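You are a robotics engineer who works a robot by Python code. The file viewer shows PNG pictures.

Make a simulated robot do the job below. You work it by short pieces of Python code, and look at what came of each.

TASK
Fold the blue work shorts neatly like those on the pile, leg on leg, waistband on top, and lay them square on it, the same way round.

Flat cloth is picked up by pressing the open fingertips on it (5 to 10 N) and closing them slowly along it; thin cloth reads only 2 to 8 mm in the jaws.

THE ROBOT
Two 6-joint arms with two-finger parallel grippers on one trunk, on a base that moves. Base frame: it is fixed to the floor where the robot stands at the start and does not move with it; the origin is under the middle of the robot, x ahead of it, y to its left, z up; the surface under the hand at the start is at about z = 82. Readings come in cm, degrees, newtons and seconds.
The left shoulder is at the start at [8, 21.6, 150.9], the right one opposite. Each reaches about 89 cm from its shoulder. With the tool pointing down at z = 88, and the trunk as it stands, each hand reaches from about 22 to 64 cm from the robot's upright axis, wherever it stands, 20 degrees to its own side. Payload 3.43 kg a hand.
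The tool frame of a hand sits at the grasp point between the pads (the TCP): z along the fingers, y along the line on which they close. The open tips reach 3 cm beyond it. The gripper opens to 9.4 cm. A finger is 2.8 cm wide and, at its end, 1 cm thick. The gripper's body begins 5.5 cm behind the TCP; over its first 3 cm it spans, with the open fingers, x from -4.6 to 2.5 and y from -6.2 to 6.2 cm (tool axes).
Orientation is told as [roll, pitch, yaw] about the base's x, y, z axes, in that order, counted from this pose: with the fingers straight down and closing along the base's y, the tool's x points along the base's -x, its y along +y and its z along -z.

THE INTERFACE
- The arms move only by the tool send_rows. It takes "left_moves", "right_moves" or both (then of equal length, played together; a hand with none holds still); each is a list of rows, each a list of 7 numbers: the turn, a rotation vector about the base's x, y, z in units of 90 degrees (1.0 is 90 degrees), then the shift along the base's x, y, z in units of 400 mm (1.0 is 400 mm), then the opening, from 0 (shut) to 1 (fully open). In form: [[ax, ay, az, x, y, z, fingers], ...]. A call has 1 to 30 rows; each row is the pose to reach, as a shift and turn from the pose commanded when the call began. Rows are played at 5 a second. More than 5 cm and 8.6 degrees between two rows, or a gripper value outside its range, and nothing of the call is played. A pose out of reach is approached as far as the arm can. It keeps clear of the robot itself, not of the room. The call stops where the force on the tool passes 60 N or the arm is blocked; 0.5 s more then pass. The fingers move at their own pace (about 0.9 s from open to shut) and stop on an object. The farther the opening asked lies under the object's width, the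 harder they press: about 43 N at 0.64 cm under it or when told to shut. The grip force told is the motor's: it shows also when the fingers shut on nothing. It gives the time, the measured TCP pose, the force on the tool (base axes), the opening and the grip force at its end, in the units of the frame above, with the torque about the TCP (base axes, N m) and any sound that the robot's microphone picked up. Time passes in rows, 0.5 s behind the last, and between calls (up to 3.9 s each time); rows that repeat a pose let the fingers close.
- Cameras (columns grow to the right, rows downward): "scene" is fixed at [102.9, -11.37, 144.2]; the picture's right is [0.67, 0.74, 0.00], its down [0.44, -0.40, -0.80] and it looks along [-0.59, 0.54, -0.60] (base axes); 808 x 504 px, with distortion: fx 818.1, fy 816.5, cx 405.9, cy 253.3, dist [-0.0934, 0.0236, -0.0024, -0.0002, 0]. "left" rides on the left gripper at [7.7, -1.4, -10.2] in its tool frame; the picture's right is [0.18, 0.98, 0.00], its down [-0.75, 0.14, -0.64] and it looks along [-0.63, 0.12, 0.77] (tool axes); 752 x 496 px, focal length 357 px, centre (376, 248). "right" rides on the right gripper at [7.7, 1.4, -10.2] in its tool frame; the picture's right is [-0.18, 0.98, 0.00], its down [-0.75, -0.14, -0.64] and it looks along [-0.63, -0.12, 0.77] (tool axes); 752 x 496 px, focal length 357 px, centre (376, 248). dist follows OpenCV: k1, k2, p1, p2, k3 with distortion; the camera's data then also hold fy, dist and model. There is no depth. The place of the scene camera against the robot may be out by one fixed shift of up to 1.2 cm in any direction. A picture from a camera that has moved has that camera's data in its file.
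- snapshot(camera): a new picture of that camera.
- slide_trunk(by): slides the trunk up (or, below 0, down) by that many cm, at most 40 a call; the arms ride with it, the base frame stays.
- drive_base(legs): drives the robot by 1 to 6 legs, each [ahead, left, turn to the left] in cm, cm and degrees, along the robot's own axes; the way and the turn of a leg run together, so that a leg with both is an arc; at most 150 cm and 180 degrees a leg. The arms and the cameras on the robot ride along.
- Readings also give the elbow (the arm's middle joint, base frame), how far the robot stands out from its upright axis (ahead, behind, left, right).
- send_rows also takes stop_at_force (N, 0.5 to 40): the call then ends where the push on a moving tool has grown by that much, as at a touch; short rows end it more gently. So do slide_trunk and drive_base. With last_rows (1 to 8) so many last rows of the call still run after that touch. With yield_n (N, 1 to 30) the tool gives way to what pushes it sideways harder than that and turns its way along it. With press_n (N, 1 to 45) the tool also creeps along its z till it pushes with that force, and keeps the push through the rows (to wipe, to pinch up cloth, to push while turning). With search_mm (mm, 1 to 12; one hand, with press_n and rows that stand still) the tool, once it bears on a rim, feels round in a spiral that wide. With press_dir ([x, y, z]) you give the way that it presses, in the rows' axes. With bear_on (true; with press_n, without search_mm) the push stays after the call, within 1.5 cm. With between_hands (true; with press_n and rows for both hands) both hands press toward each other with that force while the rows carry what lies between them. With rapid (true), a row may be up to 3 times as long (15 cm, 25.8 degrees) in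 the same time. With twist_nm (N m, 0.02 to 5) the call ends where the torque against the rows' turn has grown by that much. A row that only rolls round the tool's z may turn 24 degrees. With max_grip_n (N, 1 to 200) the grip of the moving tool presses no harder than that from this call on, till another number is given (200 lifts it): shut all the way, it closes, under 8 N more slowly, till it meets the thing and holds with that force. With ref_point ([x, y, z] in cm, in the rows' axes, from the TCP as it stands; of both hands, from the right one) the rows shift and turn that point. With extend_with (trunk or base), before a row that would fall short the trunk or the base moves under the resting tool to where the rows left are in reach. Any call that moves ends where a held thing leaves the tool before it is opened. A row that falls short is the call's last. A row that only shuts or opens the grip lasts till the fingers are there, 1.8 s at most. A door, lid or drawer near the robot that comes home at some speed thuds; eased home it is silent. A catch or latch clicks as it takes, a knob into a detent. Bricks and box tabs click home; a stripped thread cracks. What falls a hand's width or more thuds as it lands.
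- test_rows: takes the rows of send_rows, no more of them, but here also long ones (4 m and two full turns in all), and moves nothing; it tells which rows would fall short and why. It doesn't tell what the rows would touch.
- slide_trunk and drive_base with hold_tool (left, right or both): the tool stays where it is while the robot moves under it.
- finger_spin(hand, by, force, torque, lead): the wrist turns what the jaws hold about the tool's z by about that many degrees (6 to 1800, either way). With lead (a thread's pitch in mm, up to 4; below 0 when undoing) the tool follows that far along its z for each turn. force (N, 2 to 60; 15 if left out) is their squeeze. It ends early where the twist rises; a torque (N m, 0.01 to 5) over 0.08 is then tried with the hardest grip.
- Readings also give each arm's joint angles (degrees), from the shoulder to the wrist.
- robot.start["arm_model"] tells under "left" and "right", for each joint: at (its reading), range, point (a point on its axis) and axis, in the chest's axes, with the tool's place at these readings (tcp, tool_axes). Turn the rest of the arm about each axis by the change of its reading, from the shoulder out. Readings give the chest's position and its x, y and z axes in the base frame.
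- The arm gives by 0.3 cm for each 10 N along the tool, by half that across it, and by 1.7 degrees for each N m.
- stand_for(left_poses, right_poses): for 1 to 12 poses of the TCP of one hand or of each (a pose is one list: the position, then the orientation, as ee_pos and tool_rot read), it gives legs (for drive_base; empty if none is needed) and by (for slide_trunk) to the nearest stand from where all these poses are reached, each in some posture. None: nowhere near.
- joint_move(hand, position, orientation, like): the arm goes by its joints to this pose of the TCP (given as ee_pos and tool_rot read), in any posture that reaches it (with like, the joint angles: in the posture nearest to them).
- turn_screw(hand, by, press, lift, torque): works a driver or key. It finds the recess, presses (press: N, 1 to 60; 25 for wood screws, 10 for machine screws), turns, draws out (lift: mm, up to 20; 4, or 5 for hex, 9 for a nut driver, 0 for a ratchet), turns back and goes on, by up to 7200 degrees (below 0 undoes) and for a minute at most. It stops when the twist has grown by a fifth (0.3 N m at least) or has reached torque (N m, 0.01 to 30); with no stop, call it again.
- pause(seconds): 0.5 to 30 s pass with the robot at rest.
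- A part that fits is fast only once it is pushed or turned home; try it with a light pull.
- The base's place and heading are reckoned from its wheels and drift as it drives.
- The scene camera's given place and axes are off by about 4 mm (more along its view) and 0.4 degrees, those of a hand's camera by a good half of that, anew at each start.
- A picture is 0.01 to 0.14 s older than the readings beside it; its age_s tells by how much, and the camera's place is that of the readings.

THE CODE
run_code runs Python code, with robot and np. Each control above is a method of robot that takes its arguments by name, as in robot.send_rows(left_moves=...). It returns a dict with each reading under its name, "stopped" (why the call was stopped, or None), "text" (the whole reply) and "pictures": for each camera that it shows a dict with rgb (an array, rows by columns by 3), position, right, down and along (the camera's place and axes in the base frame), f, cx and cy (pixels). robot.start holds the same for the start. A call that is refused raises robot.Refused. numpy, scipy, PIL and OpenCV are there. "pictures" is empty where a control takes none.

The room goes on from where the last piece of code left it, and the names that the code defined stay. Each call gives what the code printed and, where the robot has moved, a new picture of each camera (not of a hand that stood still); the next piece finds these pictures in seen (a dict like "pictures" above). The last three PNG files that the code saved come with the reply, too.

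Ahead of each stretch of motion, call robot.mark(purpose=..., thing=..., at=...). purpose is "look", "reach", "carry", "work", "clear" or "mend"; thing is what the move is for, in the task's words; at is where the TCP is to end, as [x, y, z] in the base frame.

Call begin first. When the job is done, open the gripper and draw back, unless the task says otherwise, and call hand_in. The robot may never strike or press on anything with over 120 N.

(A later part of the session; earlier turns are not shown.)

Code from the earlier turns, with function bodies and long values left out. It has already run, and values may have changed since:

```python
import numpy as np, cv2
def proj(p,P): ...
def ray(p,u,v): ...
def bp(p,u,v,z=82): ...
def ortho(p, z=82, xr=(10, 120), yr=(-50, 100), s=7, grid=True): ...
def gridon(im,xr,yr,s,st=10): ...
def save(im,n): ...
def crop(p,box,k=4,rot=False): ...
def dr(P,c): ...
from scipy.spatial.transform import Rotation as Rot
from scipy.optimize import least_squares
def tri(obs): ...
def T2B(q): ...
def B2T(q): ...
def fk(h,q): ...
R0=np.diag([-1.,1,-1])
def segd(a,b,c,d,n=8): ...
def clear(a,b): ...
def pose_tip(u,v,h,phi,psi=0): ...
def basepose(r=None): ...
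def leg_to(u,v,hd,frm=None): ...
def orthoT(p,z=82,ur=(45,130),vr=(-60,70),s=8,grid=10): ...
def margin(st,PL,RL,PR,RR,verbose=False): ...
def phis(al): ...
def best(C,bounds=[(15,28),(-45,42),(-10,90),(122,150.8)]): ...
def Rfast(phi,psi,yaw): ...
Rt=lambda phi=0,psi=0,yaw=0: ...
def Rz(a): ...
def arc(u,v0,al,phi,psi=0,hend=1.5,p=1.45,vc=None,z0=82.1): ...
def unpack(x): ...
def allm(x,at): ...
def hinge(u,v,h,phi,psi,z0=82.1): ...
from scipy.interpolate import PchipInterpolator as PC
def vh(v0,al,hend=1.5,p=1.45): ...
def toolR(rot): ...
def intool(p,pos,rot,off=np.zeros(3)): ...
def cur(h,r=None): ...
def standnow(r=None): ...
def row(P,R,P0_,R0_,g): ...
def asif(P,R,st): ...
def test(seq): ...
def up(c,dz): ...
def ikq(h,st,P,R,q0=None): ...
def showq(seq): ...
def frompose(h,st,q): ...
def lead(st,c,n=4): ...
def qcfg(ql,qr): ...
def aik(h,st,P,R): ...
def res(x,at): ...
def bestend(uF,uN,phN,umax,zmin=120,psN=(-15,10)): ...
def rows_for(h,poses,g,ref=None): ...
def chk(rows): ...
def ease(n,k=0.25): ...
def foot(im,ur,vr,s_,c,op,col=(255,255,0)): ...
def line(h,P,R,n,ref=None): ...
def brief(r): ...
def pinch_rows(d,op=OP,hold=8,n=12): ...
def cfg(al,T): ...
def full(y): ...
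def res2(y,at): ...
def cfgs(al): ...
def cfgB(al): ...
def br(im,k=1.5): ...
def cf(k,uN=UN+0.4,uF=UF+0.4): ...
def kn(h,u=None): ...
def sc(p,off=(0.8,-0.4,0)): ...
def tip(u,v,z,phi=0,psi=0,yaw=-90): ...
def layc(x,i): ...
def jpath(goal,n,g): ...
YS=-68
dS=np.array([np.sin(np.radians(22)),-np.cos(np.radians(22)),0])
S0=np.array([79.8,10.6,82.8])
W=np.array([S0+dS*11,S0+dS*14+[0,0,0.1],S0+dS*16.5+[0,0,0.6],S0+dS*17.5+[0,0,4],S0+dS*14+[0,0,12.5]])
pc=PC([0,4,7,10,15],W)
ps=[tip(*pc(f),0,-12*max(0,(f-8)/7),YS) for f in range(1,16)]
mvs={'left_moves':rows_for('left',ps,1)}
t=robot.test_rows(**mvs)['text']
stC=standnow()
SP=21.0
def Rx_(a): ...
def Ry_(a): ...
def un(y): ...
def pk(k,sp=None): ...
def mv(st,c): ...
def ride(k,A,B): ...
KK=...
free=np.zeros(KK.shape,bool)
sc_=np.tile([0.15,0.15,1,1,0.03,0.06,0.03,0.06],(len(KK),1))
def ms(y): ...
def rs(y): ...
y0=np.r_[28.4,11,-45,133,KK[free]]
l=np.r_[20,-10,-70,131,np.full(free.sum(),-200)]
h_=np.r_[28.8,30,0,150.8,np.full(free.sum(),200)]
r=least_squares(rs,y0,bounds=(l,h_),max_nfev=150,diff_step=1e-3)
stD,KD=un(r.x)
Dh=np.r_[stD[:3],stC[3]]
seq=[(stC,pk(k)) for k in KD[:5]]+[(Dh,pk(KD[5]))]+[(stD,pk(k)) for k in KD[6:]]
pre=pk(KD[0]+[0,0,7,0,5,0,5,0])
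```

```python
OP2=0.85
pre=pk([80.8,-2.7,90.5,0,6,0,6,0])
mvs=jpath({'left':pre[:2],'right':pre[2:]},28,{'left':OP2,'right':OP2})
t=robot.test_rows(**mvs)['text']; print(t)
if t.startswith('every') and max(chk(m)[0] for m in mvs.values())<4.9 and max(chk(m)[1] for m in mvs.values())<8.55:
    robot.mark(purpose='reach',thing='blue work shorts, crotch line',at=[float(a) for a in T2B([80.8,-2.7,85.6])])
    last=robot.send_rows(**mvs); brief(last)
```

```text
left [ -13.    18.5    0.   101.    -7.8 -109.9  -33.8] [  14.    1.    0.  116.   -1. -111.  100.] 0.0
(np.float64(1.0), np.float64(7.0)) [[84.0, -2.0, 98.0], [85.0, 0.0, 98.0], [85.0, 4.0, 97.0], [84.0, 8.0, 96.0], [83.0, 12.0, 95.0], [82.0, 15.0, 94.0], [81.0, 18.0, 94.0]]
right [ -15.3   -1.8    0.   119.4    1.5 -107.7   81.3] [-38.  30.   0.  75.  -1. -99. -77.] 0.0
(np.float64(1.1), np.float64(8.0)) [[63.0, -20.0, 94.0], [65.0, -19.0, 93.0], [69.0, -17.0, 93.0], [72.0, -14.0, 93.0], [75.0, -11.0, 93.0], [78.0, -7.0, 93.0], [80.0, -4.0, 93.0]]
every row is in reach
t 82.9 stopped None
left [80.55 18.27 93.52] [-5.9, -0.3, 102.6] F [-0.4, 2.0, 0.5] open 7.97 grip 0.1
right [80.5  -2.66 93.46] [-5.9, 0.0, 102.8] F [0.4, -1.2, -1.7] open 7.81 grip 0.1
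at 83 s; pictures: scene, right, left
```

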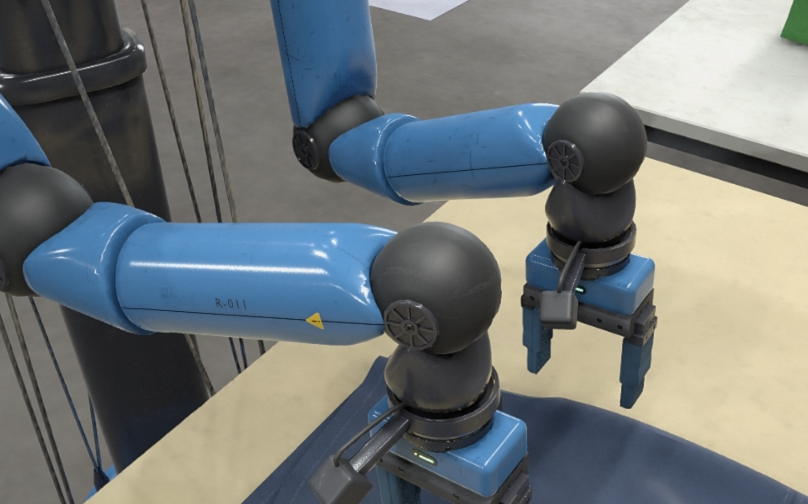

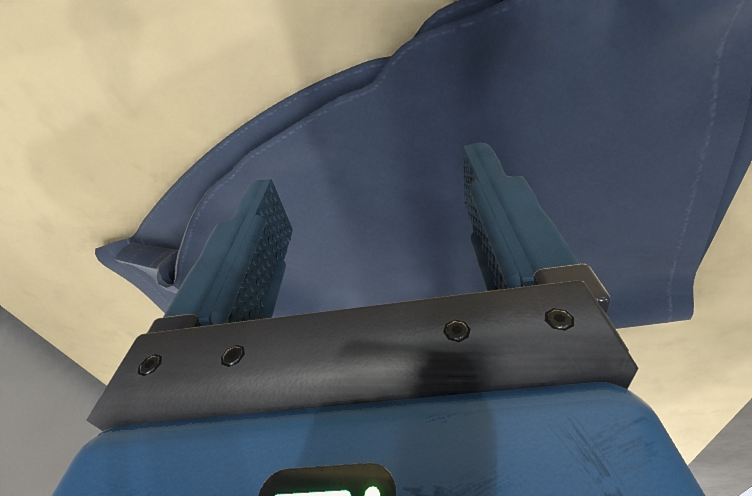

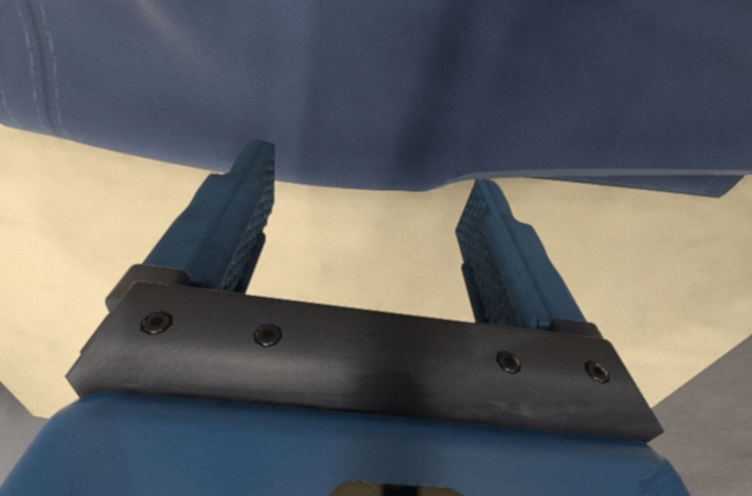

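```python
P15=dict(seen)
ur,vr=(55,113),(-15,30)
for k,nm in (('right','c1.png'),('left','c2.png')):
    im=br(orthoT(P15[k],82.8,ur,vr,16,5),1.4); foot(im,ur,vr,16,(80.8,-2.7),7.9); foot(im,ur,vr,16,(80.8,18.3),7.9); save(im,nm)
save(br(crop(P15['right'],(80,170,260,330),5),1.6),'c3.png')
```

```text
at 83 s; pictures: c1.png, c2.png, c3.png
```

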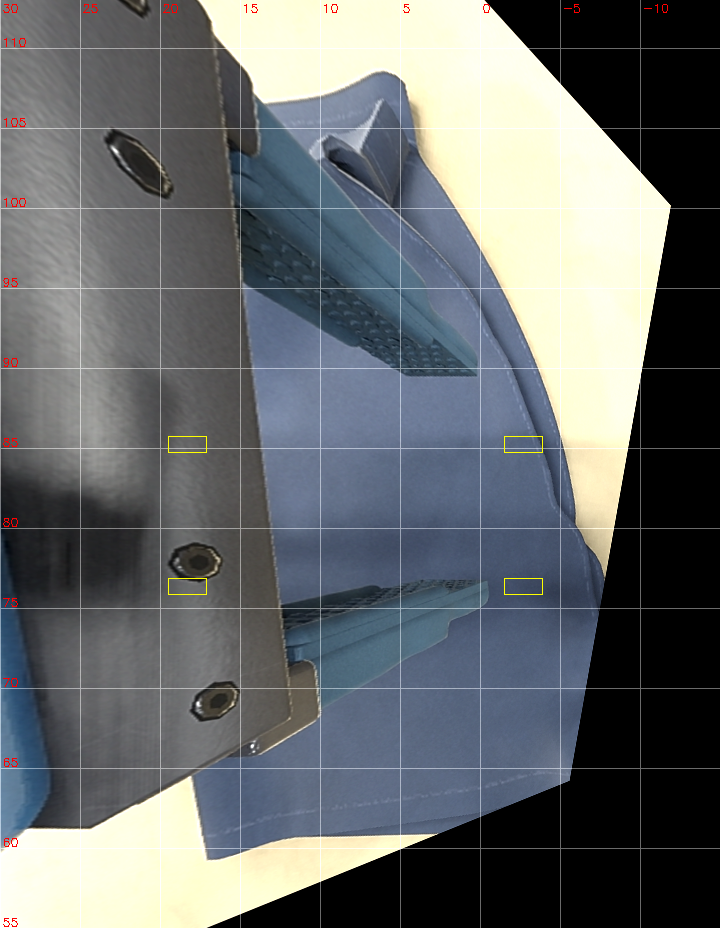

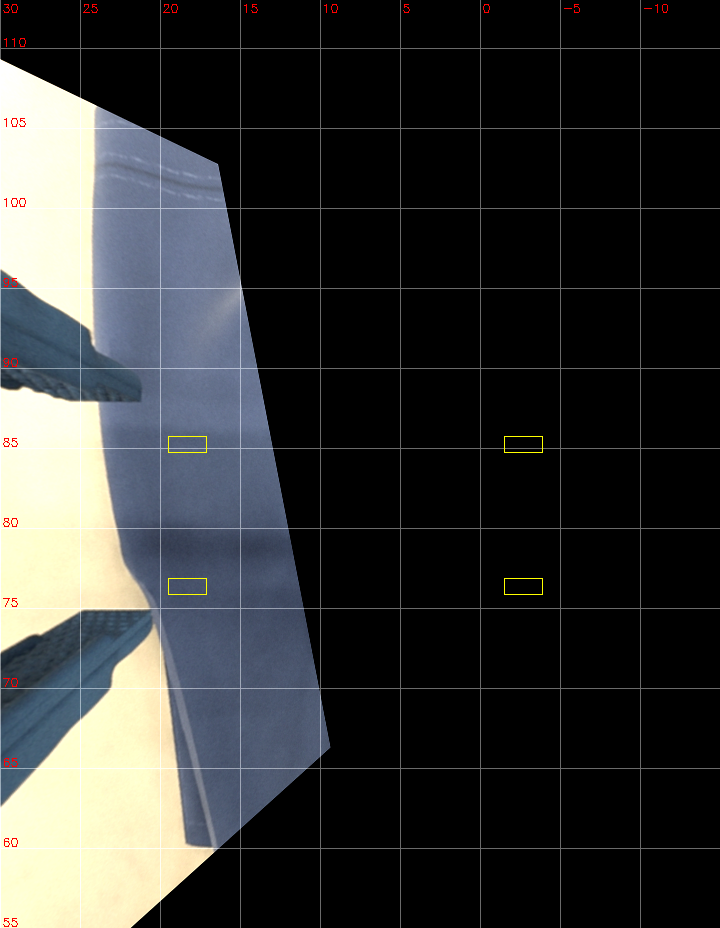

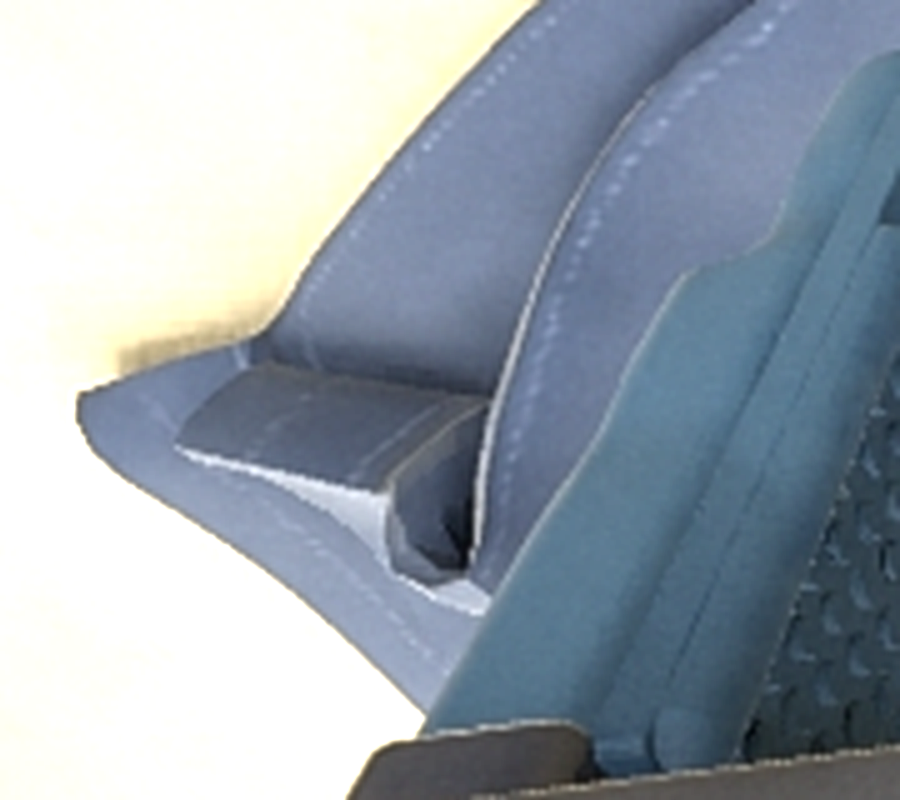

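```python
SP=20.7
K0=np.array([81.2,-2.4,83.3,3,0,0,0,0]); c=pk(K0); print(c[0],c[2])
last=robot.send_rows(left_moves=rows_for('left',line('left',*c[:2],7),OP2),right_moves=rows_for('right',line('right',*c[2:],7),OP2)); brief(last)
pr_=pinch_rows([0,0,0],op=OP2,hold=7,n=16)
last=robot.send_rows(left_moves=pr_,right_moves=pr_,press_n=8); brief(last)
```

```text
[80.11664571 18.27163137 86.3       ] [81.2 -2.4 86.3]
t 84.7 stopped None
left [80.12 18.28 86.29] [0.0, 0.2, 106.0] F [1.3, 0.9, 0.1] open 7.97 grip 0.0
right [81.19 -2.47 86.29] [0.1, 0.0, 105.6] F [0.8, -0.8, 0.3] open 7.81 grip 0.1
t 96.4 stopped None
left [80.01 18.23 85.49] [-0.2, 0.4, 106.0] F [-1.2, 0.7, 7.9] open 0.81 grip 43.7
right [81.23 -2.31 85.47] [-0.4, 0.1, 105.8] F [-0.7, 0.2, 8.2] open 0.76 grip 22.9
at 96 s; pictures: scene, right, left
```

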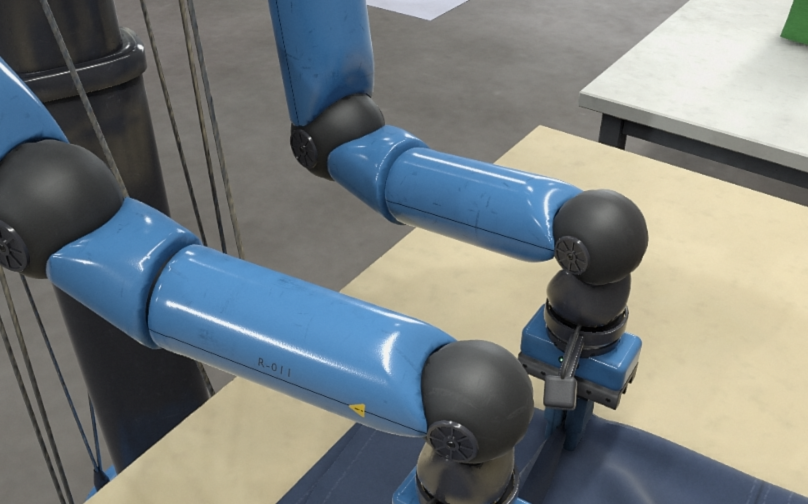

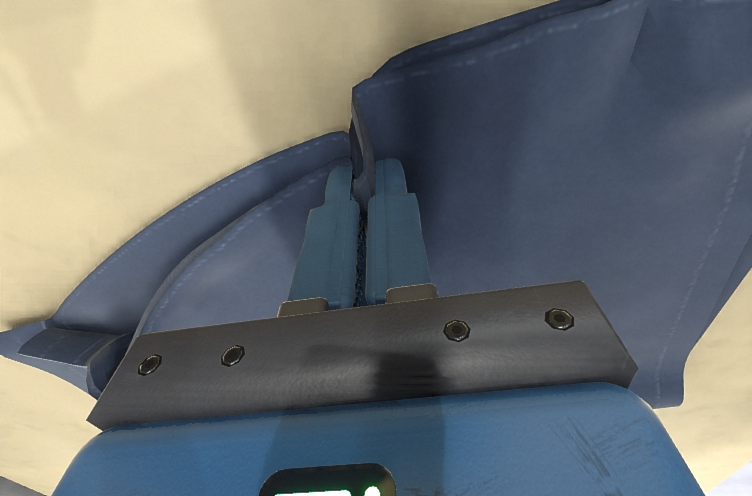

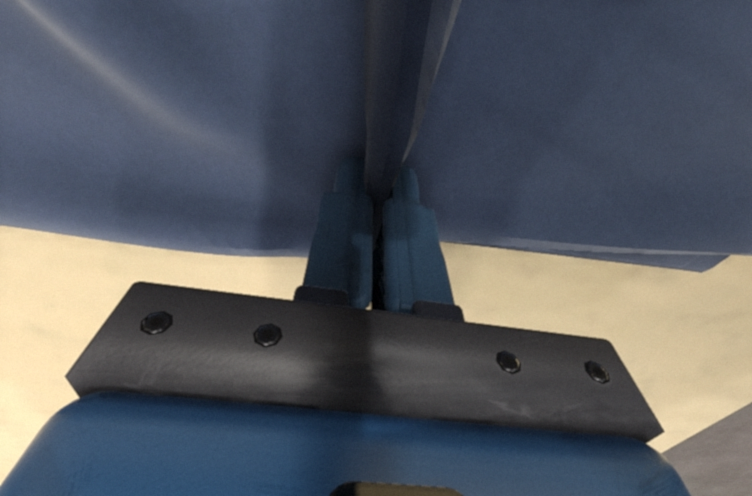

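```python
P16=dict(seen); stC=standnow()
pL,pR=cur('left')[0],cur('right')[0]; SP=float(np.linalg.norm((pL-pR)[:2]))+0.1; g0=float(np.degrees(np.arctan2(-(pL-pR)[0],(pL-pR)[1]))); print(SP,g0)
KA=np.vstack([np.r_[pR[:2],pR[2]-3,g0,0,0,0,0],KD[1:5]]); KA[1,3]=3; KA[2,3]=0; KA[3,2]=114.5; KA[4,2]=116.5
pcA=PC([0,1,2,3.1,4],KA)
def both(ks,g=0):
    cc=[pk(k) for k in ks]; m={'left_moves':rows_for('left',[c[:2] for c in cc],g),'right_moves':rows_for('right',[c[2:] for c in cc],g)}
    print([chk(x) for x in m.values()]); return m
mvs=both([pcA(f) for f in ease(9)])
robot.mark(purpose='work',thing='blue work shorts, fold across at the crotch line',at=[float(a) for a in T2B(pk(KA[4])[2])])
last=robot.send_rows(**mvs); brief(last)
```

```text
20.676812192368377 3.3978322813984225
[(np.float64(1.4), np.float64(2.2)), (np.float64(1.5), np.float64(1.5))]
t 98.7 stopped None
left [80.27 17.97 95.45] [-15.2, 0.1, 105.5] F [2.1, -1.2, -1.4] open 0.78 grip 42.4
right [81.42 -2.79 95.41] [-9.9, 0.0, 106.0] F [-0.1, 4.1, -2.3] open 0.71 grip 20.7
at 99 s; pictures: scene, right, left
```

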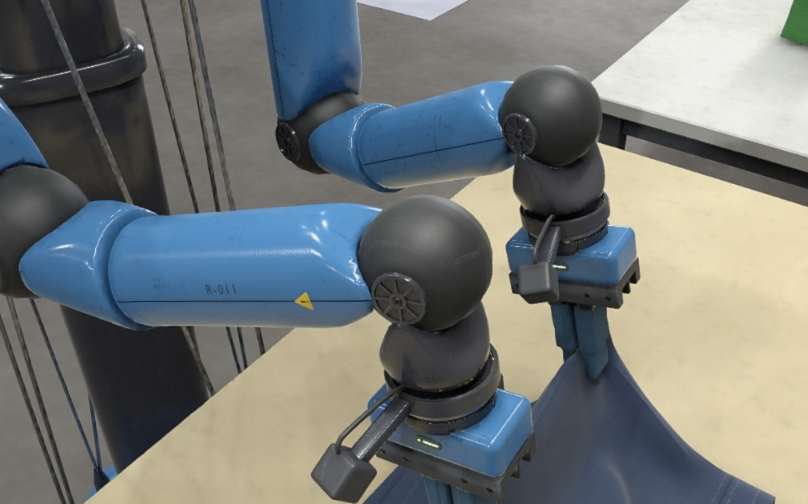

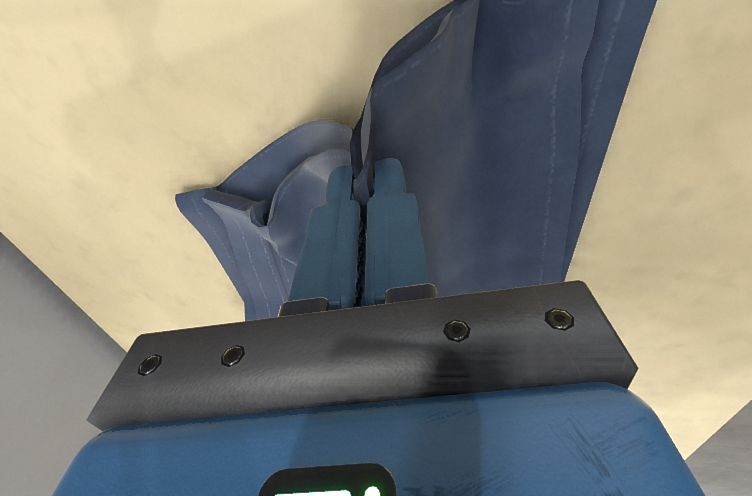

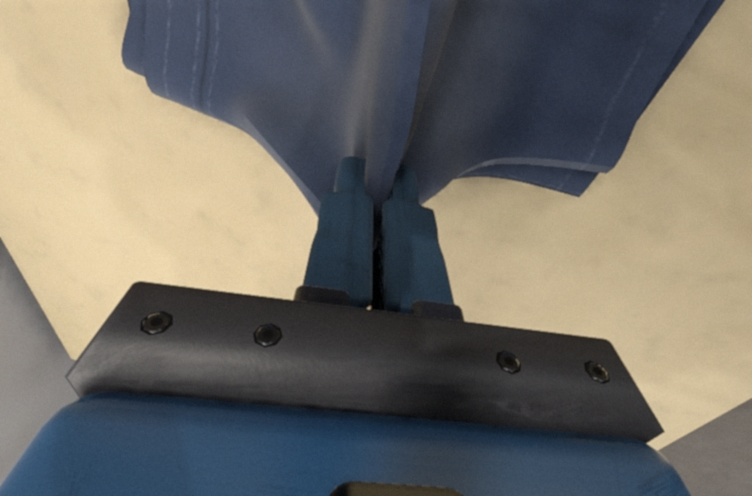

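```python
P17=dict(seen)
mvs=both([pcA(1+3*f) for f in ease(24)])
t=robot.test_rows(**mvs)['text']; print(t)
if t.startswith('every'):
    last=robot.send_rows(**mvs); brief(last)
```

```text
[(np.float64(2.6), np.float64(4.7)), (np.float64(1.8), np.float64(4.9))]
every row is in reach
t 103.8 stopped None
left [106.29   7.48 118.4 ] [-49.1, -4.8, 54.3] F [-1.8, 1.0, 1.4] open 0.76 grip 40.4
right [ 89.96  -4.87 118.95] [-32.9, -4.0, 50.2] F [3.9, 1.3, -3.7] open 0.7 grip 19.2
at 104 s; pictures: scene, right, left
```

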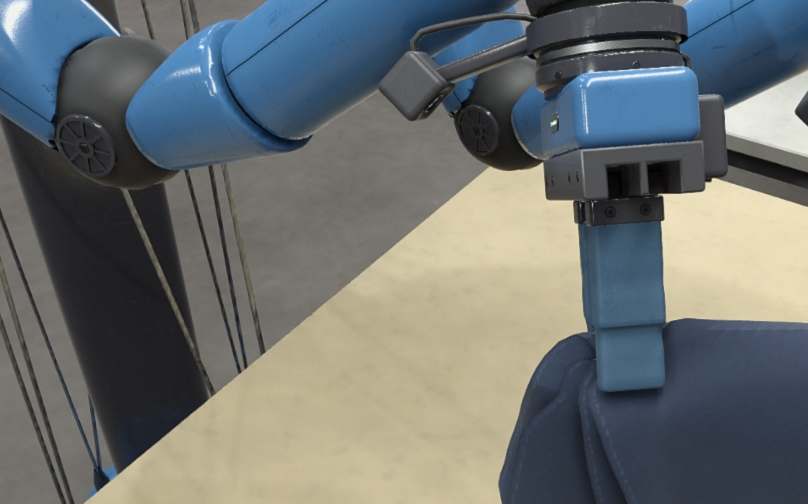

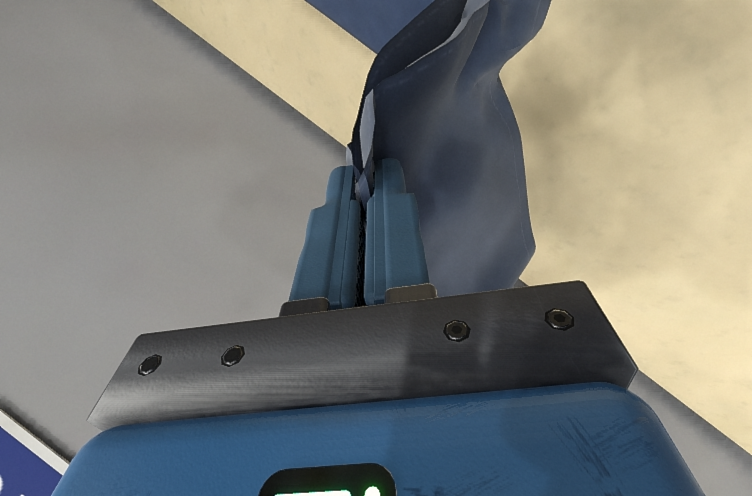

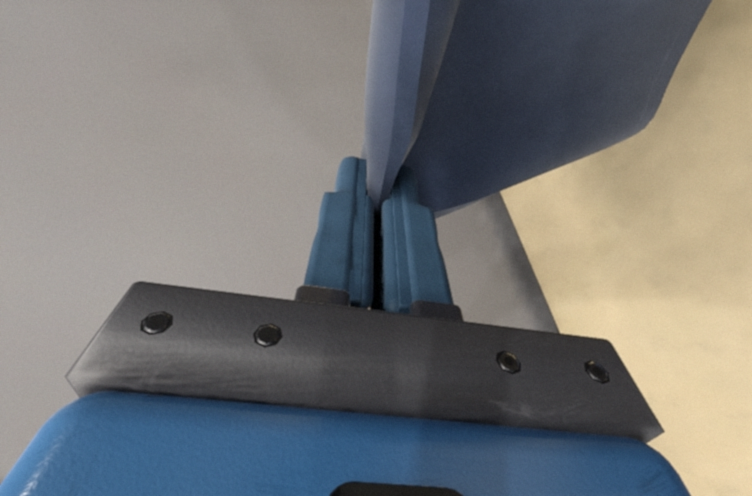

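```python
P18=dict(seen)
def kof():
    (pL,RL),(pR,RR)=cur('left'),cur('right'); tL=pL+3*RL[:,2]; tR=pR+3*RR[:,2]; d=tL-tR; g=np.degrees(np.arctan2(-d[0],d[1])); out=[]
    for R in (RL,RR):
        e=Rot.from_matrix(Rz(-g)@R@R0.T@Rz(-90)).as_euler('YXZ',degrees=True); out+=[-e[0],e[1]]
    return np.r_[tR,g,out],np.linalg.norm(d)
print(kof())
robot.mark(purpose='carry',thing='blue work shorts, onto the pile',at=[float(a) for a in T2B([82.4,-17.5,89])])
b=standnow(); lg=leg_to(28.7,9.6,-46,frm=b[:3]); print(lg)
last=robot.drive_base(legs=[lg]); brief(last); stD_=standnow(); print(stD_); P19={k:robot.snapshot(camera=k)['pictures'][k] for k in ('left','right')}
k4,sp=kof(); print(k4.round(1),sp)
K5=np.array([82.5,-44.3,114,-90,55,12,35,9])
for k in (k4,(k4+K5)/2,K5): print(mv(stD_,pk(k)).round(1))
for dz in (6,7,8):
    print(dz,[mv(stD_-[0,0,0,dz],pk(k)).min().round(1) for k in ([82.5,-36,101.2,-90,57,9,37,10],[82.5,-19.3,86.6,-90,58,0,37,11])])
```

```text
(array([ 91.08568599,  -6.05853652, 116.43727622, -54.62717122,
        48.81548168,   7.7673399 ,  32.84747323,   4.45902953]), np.float64(20.63764266242406))
[-0.76, 1.11, -21.55]
t 105.6 stopped None
left [100.78 -19.52 118.35] [-49.1, -4.7, 32.9] F [-1.2, 1.7, 1.9] open 0.76 grip 40.4
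right [ 81.03 -25.03 118.96] [-32.9, -4.0, 28.9] F [2.8, 0.1, -1.7] open 0.7 grip 19.3
[ 28.81844854   9.62449083 -45.91321987 139.05      ]
[ 81.6 -26.6 116.4 -76.1  48.8   7.8  32.8   4.6] 20.66412381577777
[16.7  9.9 11.7  2.4  6.1 21.7 28.5 71.4 11.6 25.8]
[ 9.4  7.8 19.3  6.   6.2 25.5 29.5 63.6 19.4 33.1]
[ 1.2  4.5 30.  10.8  6.1 34.4 32.1 57.4 26.4 41.3]
6 [np.float64(4.0), np.float64(1.9)]
7 [np.float64(4.3), np.float64(1.9)]
8 [np.float64(4.6), np.float64(2.1)]
at 106 s; pictures: scene, right, left
```

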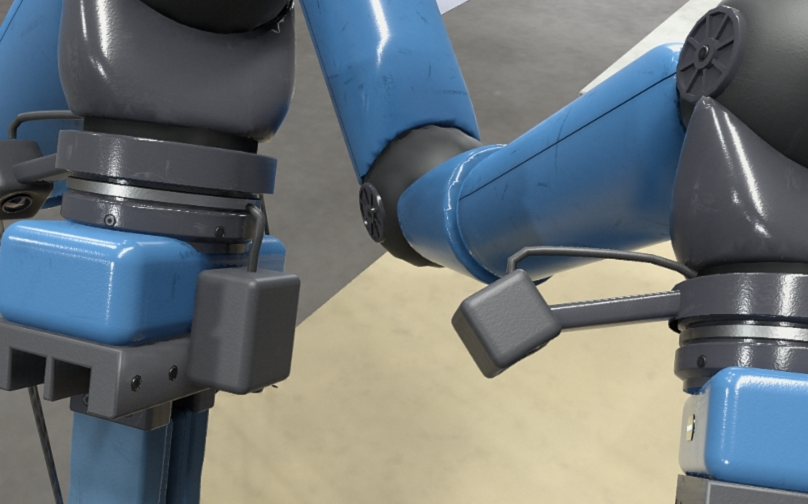

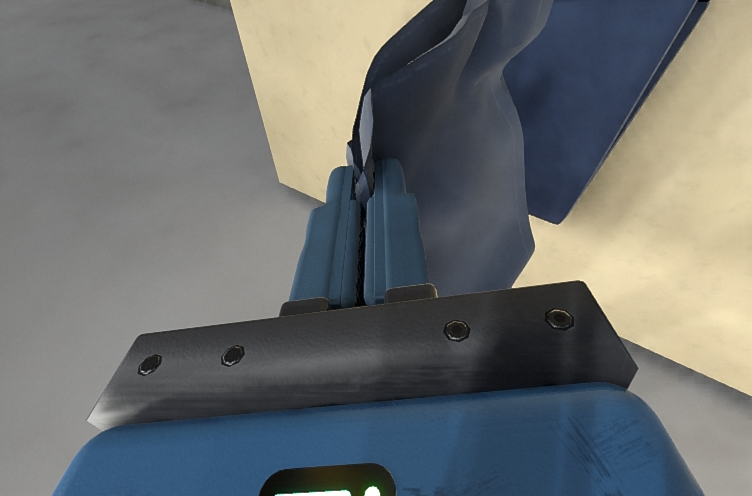

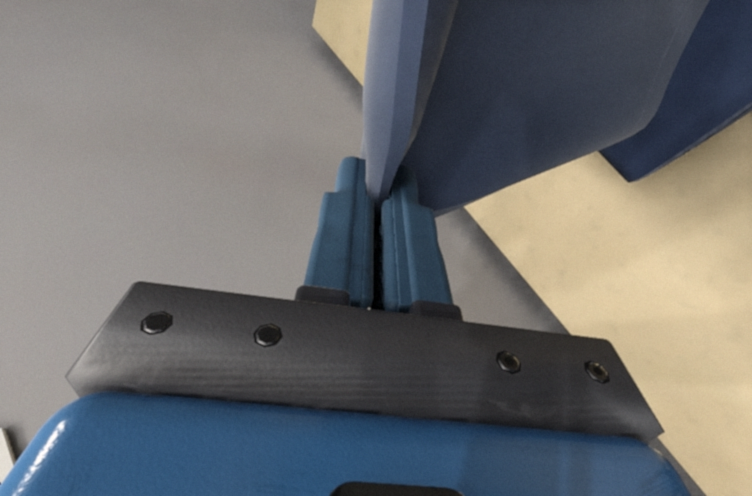

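```python
P19=dict(seen)
X,e=tri([(P19['right'],(558,224)),(P19['left'],(632,182))]); print('corner',B2T(X).round(1),e)
print([B2T(bp(P19['right'],*uv,85)).round(1) for uv in [(558,224),(530,214),(697,2),(630,112)]],[B2T(bp(P19['left'],*uv,85)).round(1) for uv in [(632,182),(600,152),(750,100)]])
print('hem corner',[B2T(tri([(P19['right'],a),(P19['left'],(648,126))])[0]).round(1) for a in [(535,246)]],tri([(P19['right'],(535,246)),(P19['left'],(648,126))])[1])
save(br(orthoT(P19['right'],85,ur=(70,120),vr=(-50,-5),s=14,grid=5),1.3),'c1.png')
save(br(crop(P19['right'],(330,0,600,300),3),1.7),'c2.png')
```

```text
corner [108.2 -15.7  83.9] [array([2.4, 0.4]), array([-2.8, -1.7])]
[array([107.3, -16.1,  85. ]), array([107.5, -19.9,  85. ]), array([ 81.1, -16. ,  85. ]), array([ 90.5, -15.9,  85. ])] [array([107.6, -15.4,  85. ]), array([107.8, -19.6,  85. ]), array([ 97.7, -15.4,  85. ])]
hem corner [array([ 99.3, -18.1,  98.3])] [array([3.2, 0.5]), array([-4.6, -2.4])]
at 106 s; pictures: c1.png, c2.png
```

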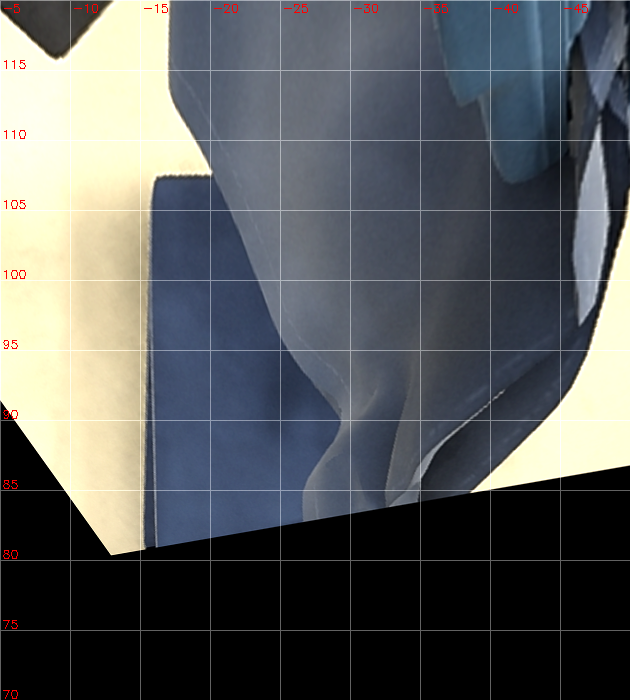

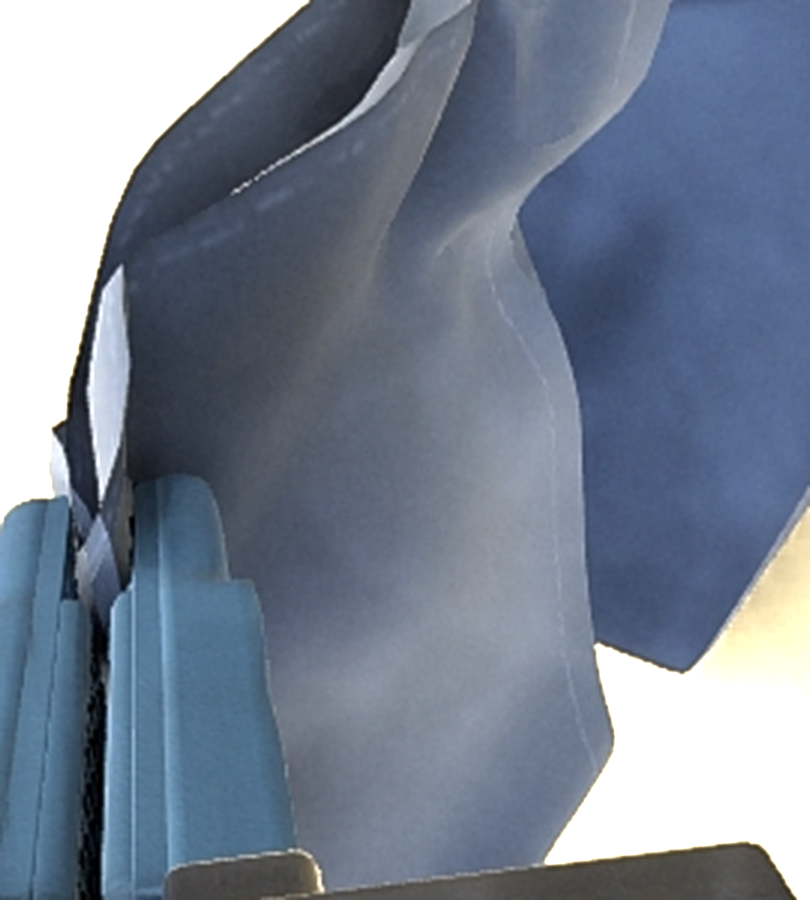

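```python
k4,SP=kof(); SP=20.65
K5=np.array([83.1,-44.5,115,-90,56,15,35,9]); print(mv(standnow(),pk(K5)).round(1))
mvs=both([k4+(K5-k4)*f for f in ease(15,0.35)])
t=robot.test_rows(**mvs)['text']; print(t)
if t.startswith('every'):
    last=robot.send_rows(**mvs); brief(last)
    last=robot.slide_trunk(by=-7); brief(last); print(kof(),standnow())
```

```text
[ 1.6  4.  30.7 11.   5.4 33.8 33.3 56.9 26.4 40.9]
[(np.float64(2.1), np.float64(1.1)), (np.float64(1.6), np.float64(1.1))]
every row is in reach
t 111.8 stopped None
left [102.86 -42.17 116.68] [-56.6, -7.9, 25.2] F [-1.7, 0.3, 2.5] open 0.74 grip 39.9
right [ 82.57 -42.89 117.41] [-35.1, -7.1, 18.2] F [3.3, -0.2, -4.7] open 0.7 grip 19.3
t 113.2 stopped None
left [102.85 -42.12 109.68] [-56.6, -7.9, 25.3] F [0.6, 0.8, 0.8] open 0.74 grip 40.1
right [ 82.61 -42.84 110.47] [-35.1, -7.1, 18.2] F [4.7, 0.4, -3.3] open 0.7 grip 19.4
(array([ 83.0768216 , -44.52600766, 108.03437172, -89.98293959,
        55.68138723,  14.73349948,  34.73876789,   8.89480842]), np.float64(20.540367171830745)) [ 28.69877875   9.54913075 -45.87983405 131.97      ]
at 113 s; pictures: scene, right, left
```

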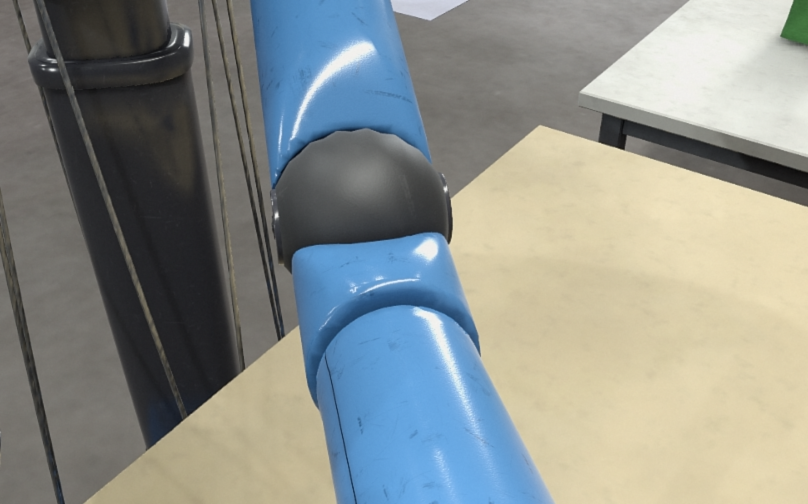

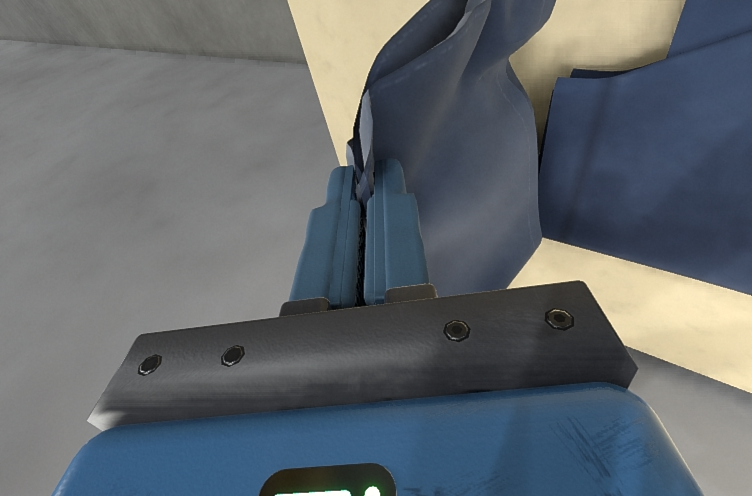

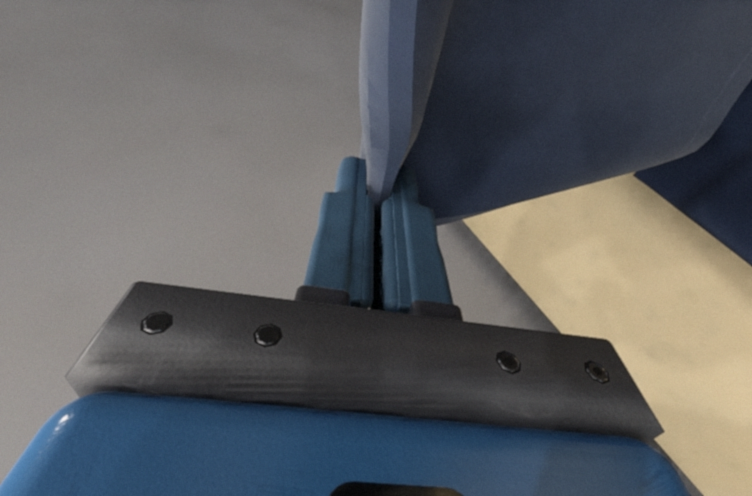

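```python
P20=dict(seen)
X,e=tri([(P20['right'],(542,238)),(P20['left'],(698,151))]); print('hem inner',B2T(X).round(1),e)
print([B2T(bp(P20['right'],*uv,84.6)).round(1) for uv in [(556,78),(545,238),(750,295)]],[B2T(bp(P20['left'],*uv,84.6)).round(1) for uv in [(634,175),(750,265)]])
# hem line of the lower leg seen by the right camera, if it hangs at the inner corner's height
z=B2T(X)[2]
print([B2T(bp(P20['right'],*uv,z)).round(1) for uv in [(538,180),(535,115),(510,62),(545,25),(555,2)]])
save(br(crop(P20['right'],(330,0,752,330),2),1.6),'c2.png')
```

```text
hem inner [102.8 -39.7  89.8] [array([3.4, 0.8]), array([-5.3, -3.5])]
[array([ 89.2, -42.7,  84.6]), array([108.3, -40.4,  84.6]), array([108. , -21.8,  84.6])] [array([108.6, -41.8,  84.6]), array([108.3, -32.5,  84.6])]
[array([ 95.7, -41.6,  89.8]), array([ 89.6, -42.7,  89.8]), array([ 85.8, -45.1,  89.8]), array([ 83.3, -43. ,  89.8]), array([ 82. , -42.7,  89.8])]
at 113 s; pictures: c2.png
```

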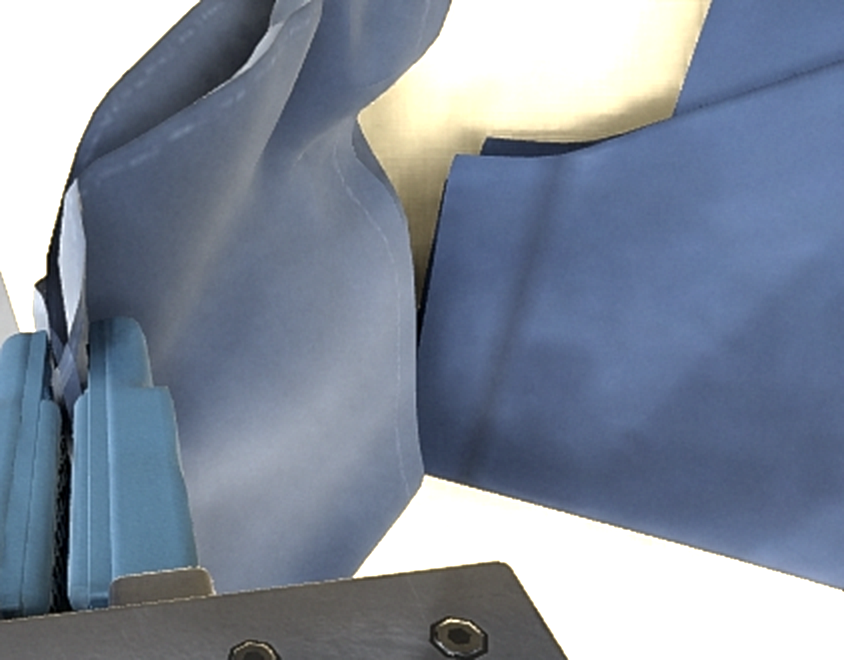

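```python
k5,_=kof(); stL=standnow()
KL=np.array([k5,[83.2,-43,105.5,-90,56,14,35,9],[83.3,-41,103.3,-90,56,12,36,9],[83.4,-37,102.3,-90,56,10,36,10],[83.4,-32,101,-90,56,8,37,10],
             [83.4,-27.5,97.8,-90,56,5,38,10],[83.4,-22.8,92.8,-90,56,2,38,10],[83.4,-18.7,86.9,-90,56,0,39,10]])
for k in KL: print(mv(stL,pk(k)).round(1))
dd=np.r_[0,np.cumsum(np.linalg.norm(np.diff(KL[:,1:3],axis=0),axis=1))]; pcL=PC(dd,KL)
print(test([(stL,pk(k)) for k in KL[1:]]))
mvs=both([pcL(dd[4]*f) for f in ease(15)])
last=robot.send_rows(**mvs); brief(last)
```

```text
[ 1.5  3.9 30.6 10.9  5.4 27.1 26.5 57.  26.5 41. ]
[ 1.8  4.  30.6 11.6  5.6 25.2 25.  58.3 25.1 40.7]
[ 2.1  4.3 29.7 12.   5.9 23.7 23.4 60.3 23.  40.4]
[ 3.6  5.3 26.5 11.1  6.2 20.9 21.7 63.8 19.5 38.9]
[ 5.3  5.8 23.3 10.1  5.6 18.2 20.4 68.2 14.6 37.2]
[ 5.5  5.3 21.4 10.7  4.6 16.5 19.2 72.6 10.1 37. ]
[ 4.5  3.9 20.4 12.5  2.9 15.4 18.5 77.4  5.6 38. ]
[ 2.4  1.3 20.9 16.3  0.5 15.4 19.6 81.5  1.5 40.1]
every row is in reach
[(np.float64(1.3), np.float64(0.9)), (np.float64(1.4), np.float64(0.5))]
t 117.2 stopped None
left [103.59 -29.54 102.63] [-56.3, -4.7, 19.3] F [-2.7, 2.1, 0.7] open 0.74 grip 39.8
right [ 82.84 -30.29 103.3 ] [-37.4, -8.2, 18.5] F [5.0, -1.4, -4.7] open 0.69 grip 19.1
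at 117 s; pictures: scene, right, left
```

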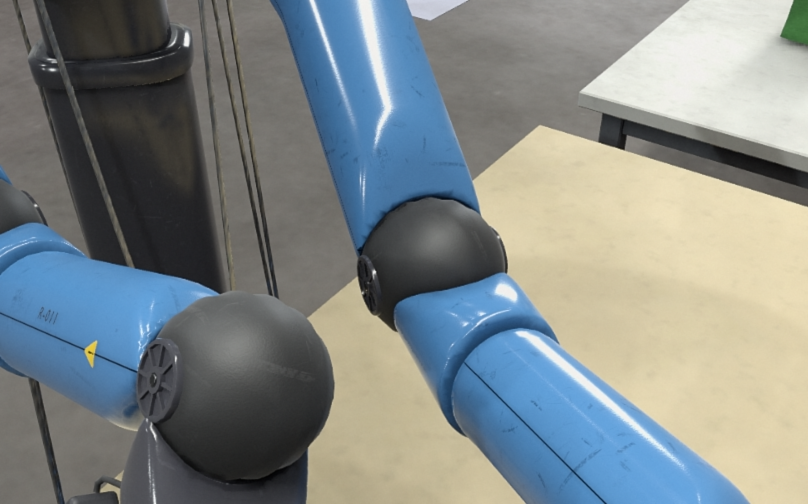

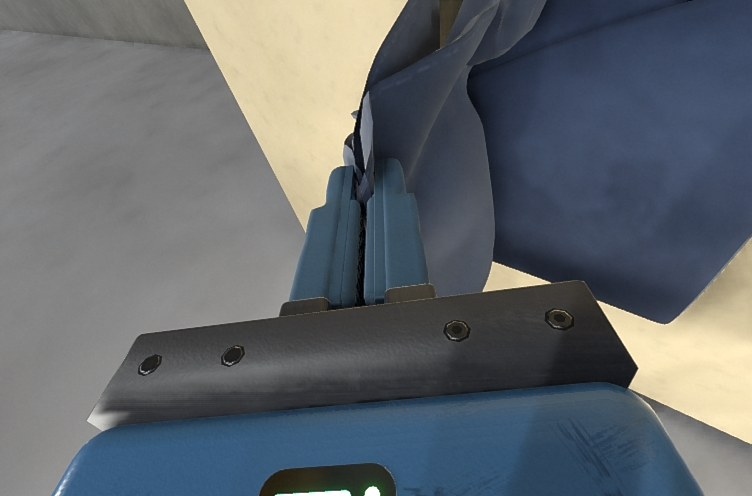

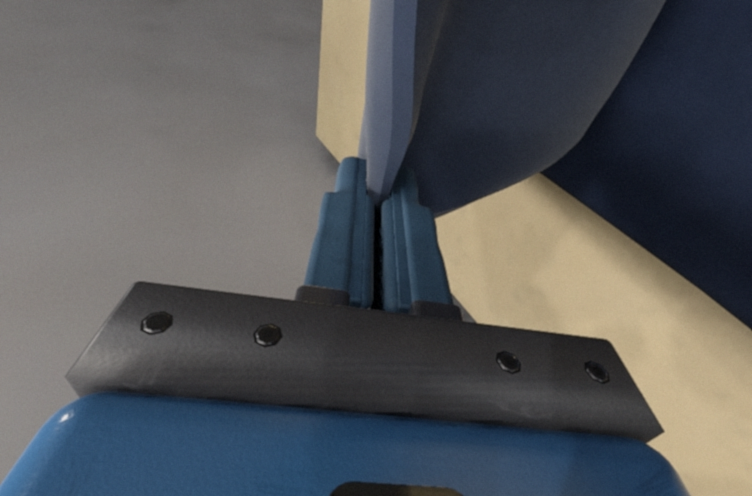

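```python
P21=dict(seen)
print([B2T(bp(P21['right'],*uv,84.8)).round(1) for uv in [(667,324),(494,262),(750,240)]],[B2T(bp(P21['left'],*uv,84.8)).round(1) for uv in [(541,174),(750,325)]])
mvs=both([pcL(dd[4]+(dd[-1]-dd[4])*f) for f in ease(17)])
last=robot.send_rows(**mvs); brief(last); print(kof())
```

```text
[array([107.5, -15.9,  84.8]), array([107.9, -32.2,  84.8]), array([ 95.5, -15.6,  84.8])] [array([108.3, -33.1,  84.8]), array([107.7, -18.8,  84.8])]
[(np.float64(1.5), np.float64(0.8)), (np.float64(1.5), np.float64(0.4))]
t 121.4 stopped None
left [104.   -16.19  88.59] [-56.2, -0.2, 13.2] F [-3.1, 2.6, 2.1] open 0.74 grip 39.8
right [ 82.92 -16.81  89.34] [-39.7, -7.7, 19.5] F [5.3, 0.0, -0.6] open 0.7 grip 19.6
(array([ 83.44752959, -18.67491017,  87.0526139 , -90.02980352,
        56.19895183,   0.46841768,  39.21971634,  10.20869588]), np.float64(20.573031526874622))
at 121 s; pictures: scene, right, left
```

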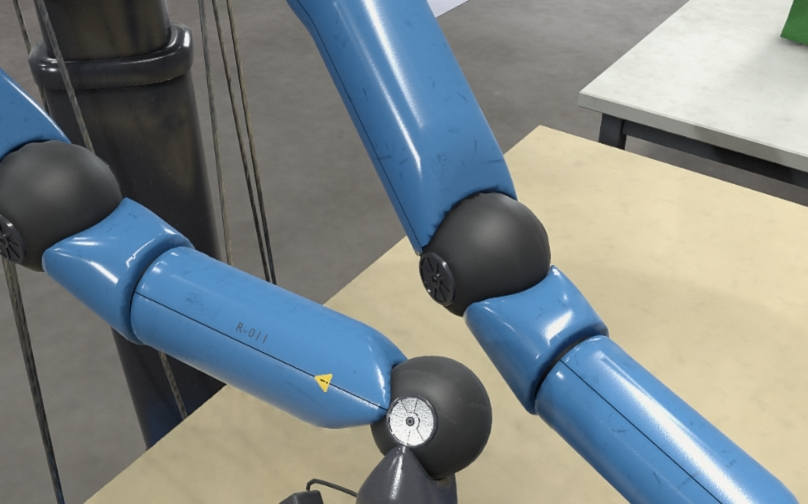

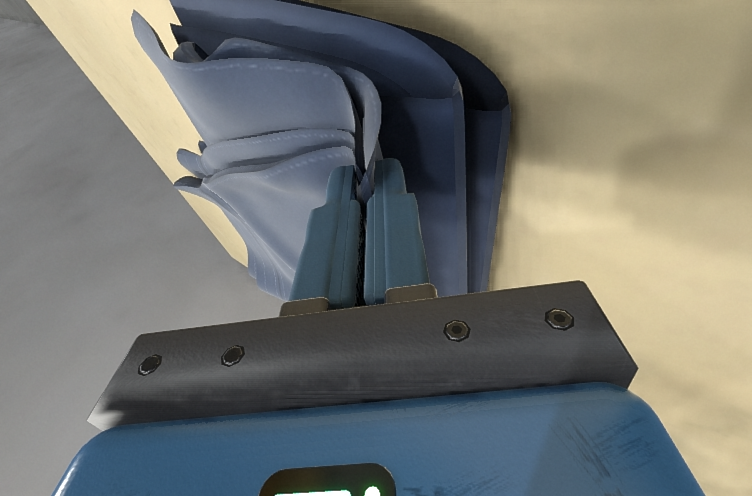

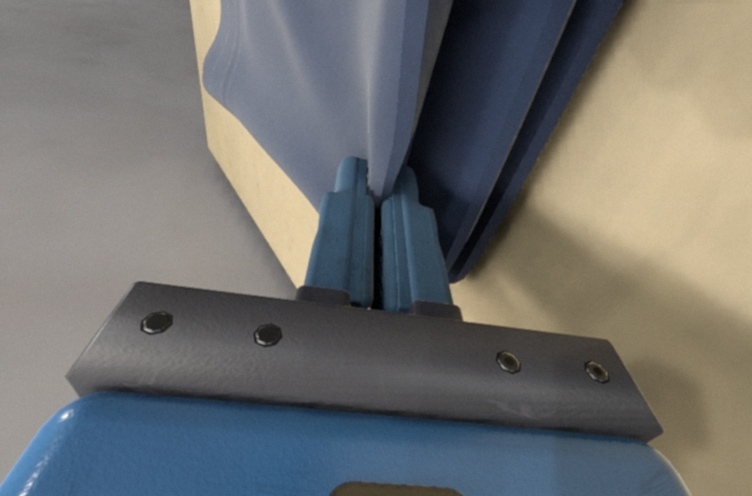

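```python
P22=dict(seen); k7,_=kof()
KR=np.array([k7,k7+[0,0,0.1,0,0,0,0,0],k7+[0,2.3,1.3,0,-1,0,-3,0],k7+[-0.3,4.8,3.8,0,-5,2,-11,0],k7+[-2,3.5,10,0,-10,8,-12,2],k7+[-5,-2,14,0,-10,14,-9,6]])
for k in KR: print(mv(stL,pk(k)).round(1))
pcR=PC([0,4,7,10,14,18],KR); g=[0.22,0.26,0.26,0.26,0.26,0.26,0.26,0.26,0.26,0.26,0.35,0.5,0.65,0.8,0.95,1,1,1]
mvs=both([pcR(f) for f in range(1,19)],g)
t=robot.test_rows(**mvs)['text']; print(t)
if t.startswith('every'):
    robot.mark(purpose='clear',thing='blue work shorts',at=[float(a) for a in T2B(pk(KR[-1])[2])])
    last=robot.send_rows(**mvs); brief(last)
```

```text
[ 2.6  1.3 21.  16.2  0.4 15.2 19.6 81.5  1.4 39.9]
[ 2.7  1.4 20.9 16.1  0.4 15.2 19.5 81.5  1.4 39.8]
[ 3.9  2.  18.7 14.4  0.7 14.2 19.4 83.5  0.2 38.6]
[ 7.   3.8 15.9 11.1  3.1 12.8 18.7 84.7  0.3 35.5]
[12.8  8.1 13.2  6.1  4.2 11.7 17.1 80.5  1.7 29.7]
[16.4 13.6 14.3  4.5  5.1 11.1 14.5 71.9  6.1 26.1]
[(np.float64(2.2), np.float64(2.2)), (np.float64(2.2), np.float64(3.4))]
every row is in reach
t 126.6 stopped None
left [ 98.47 -18.57 103.09] [-47.2, -9.8, 23.3] F [1.3, 3.2, 2.4] open 9.38 grip 0.0
right [ 77.54 -19.21 103.4 ] [-31.3, -14.1, 20.8] F [1.9, 0.4, -2.1] open 9.38 grip 0.0
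at 127 s; pictures: scene, right, left
```

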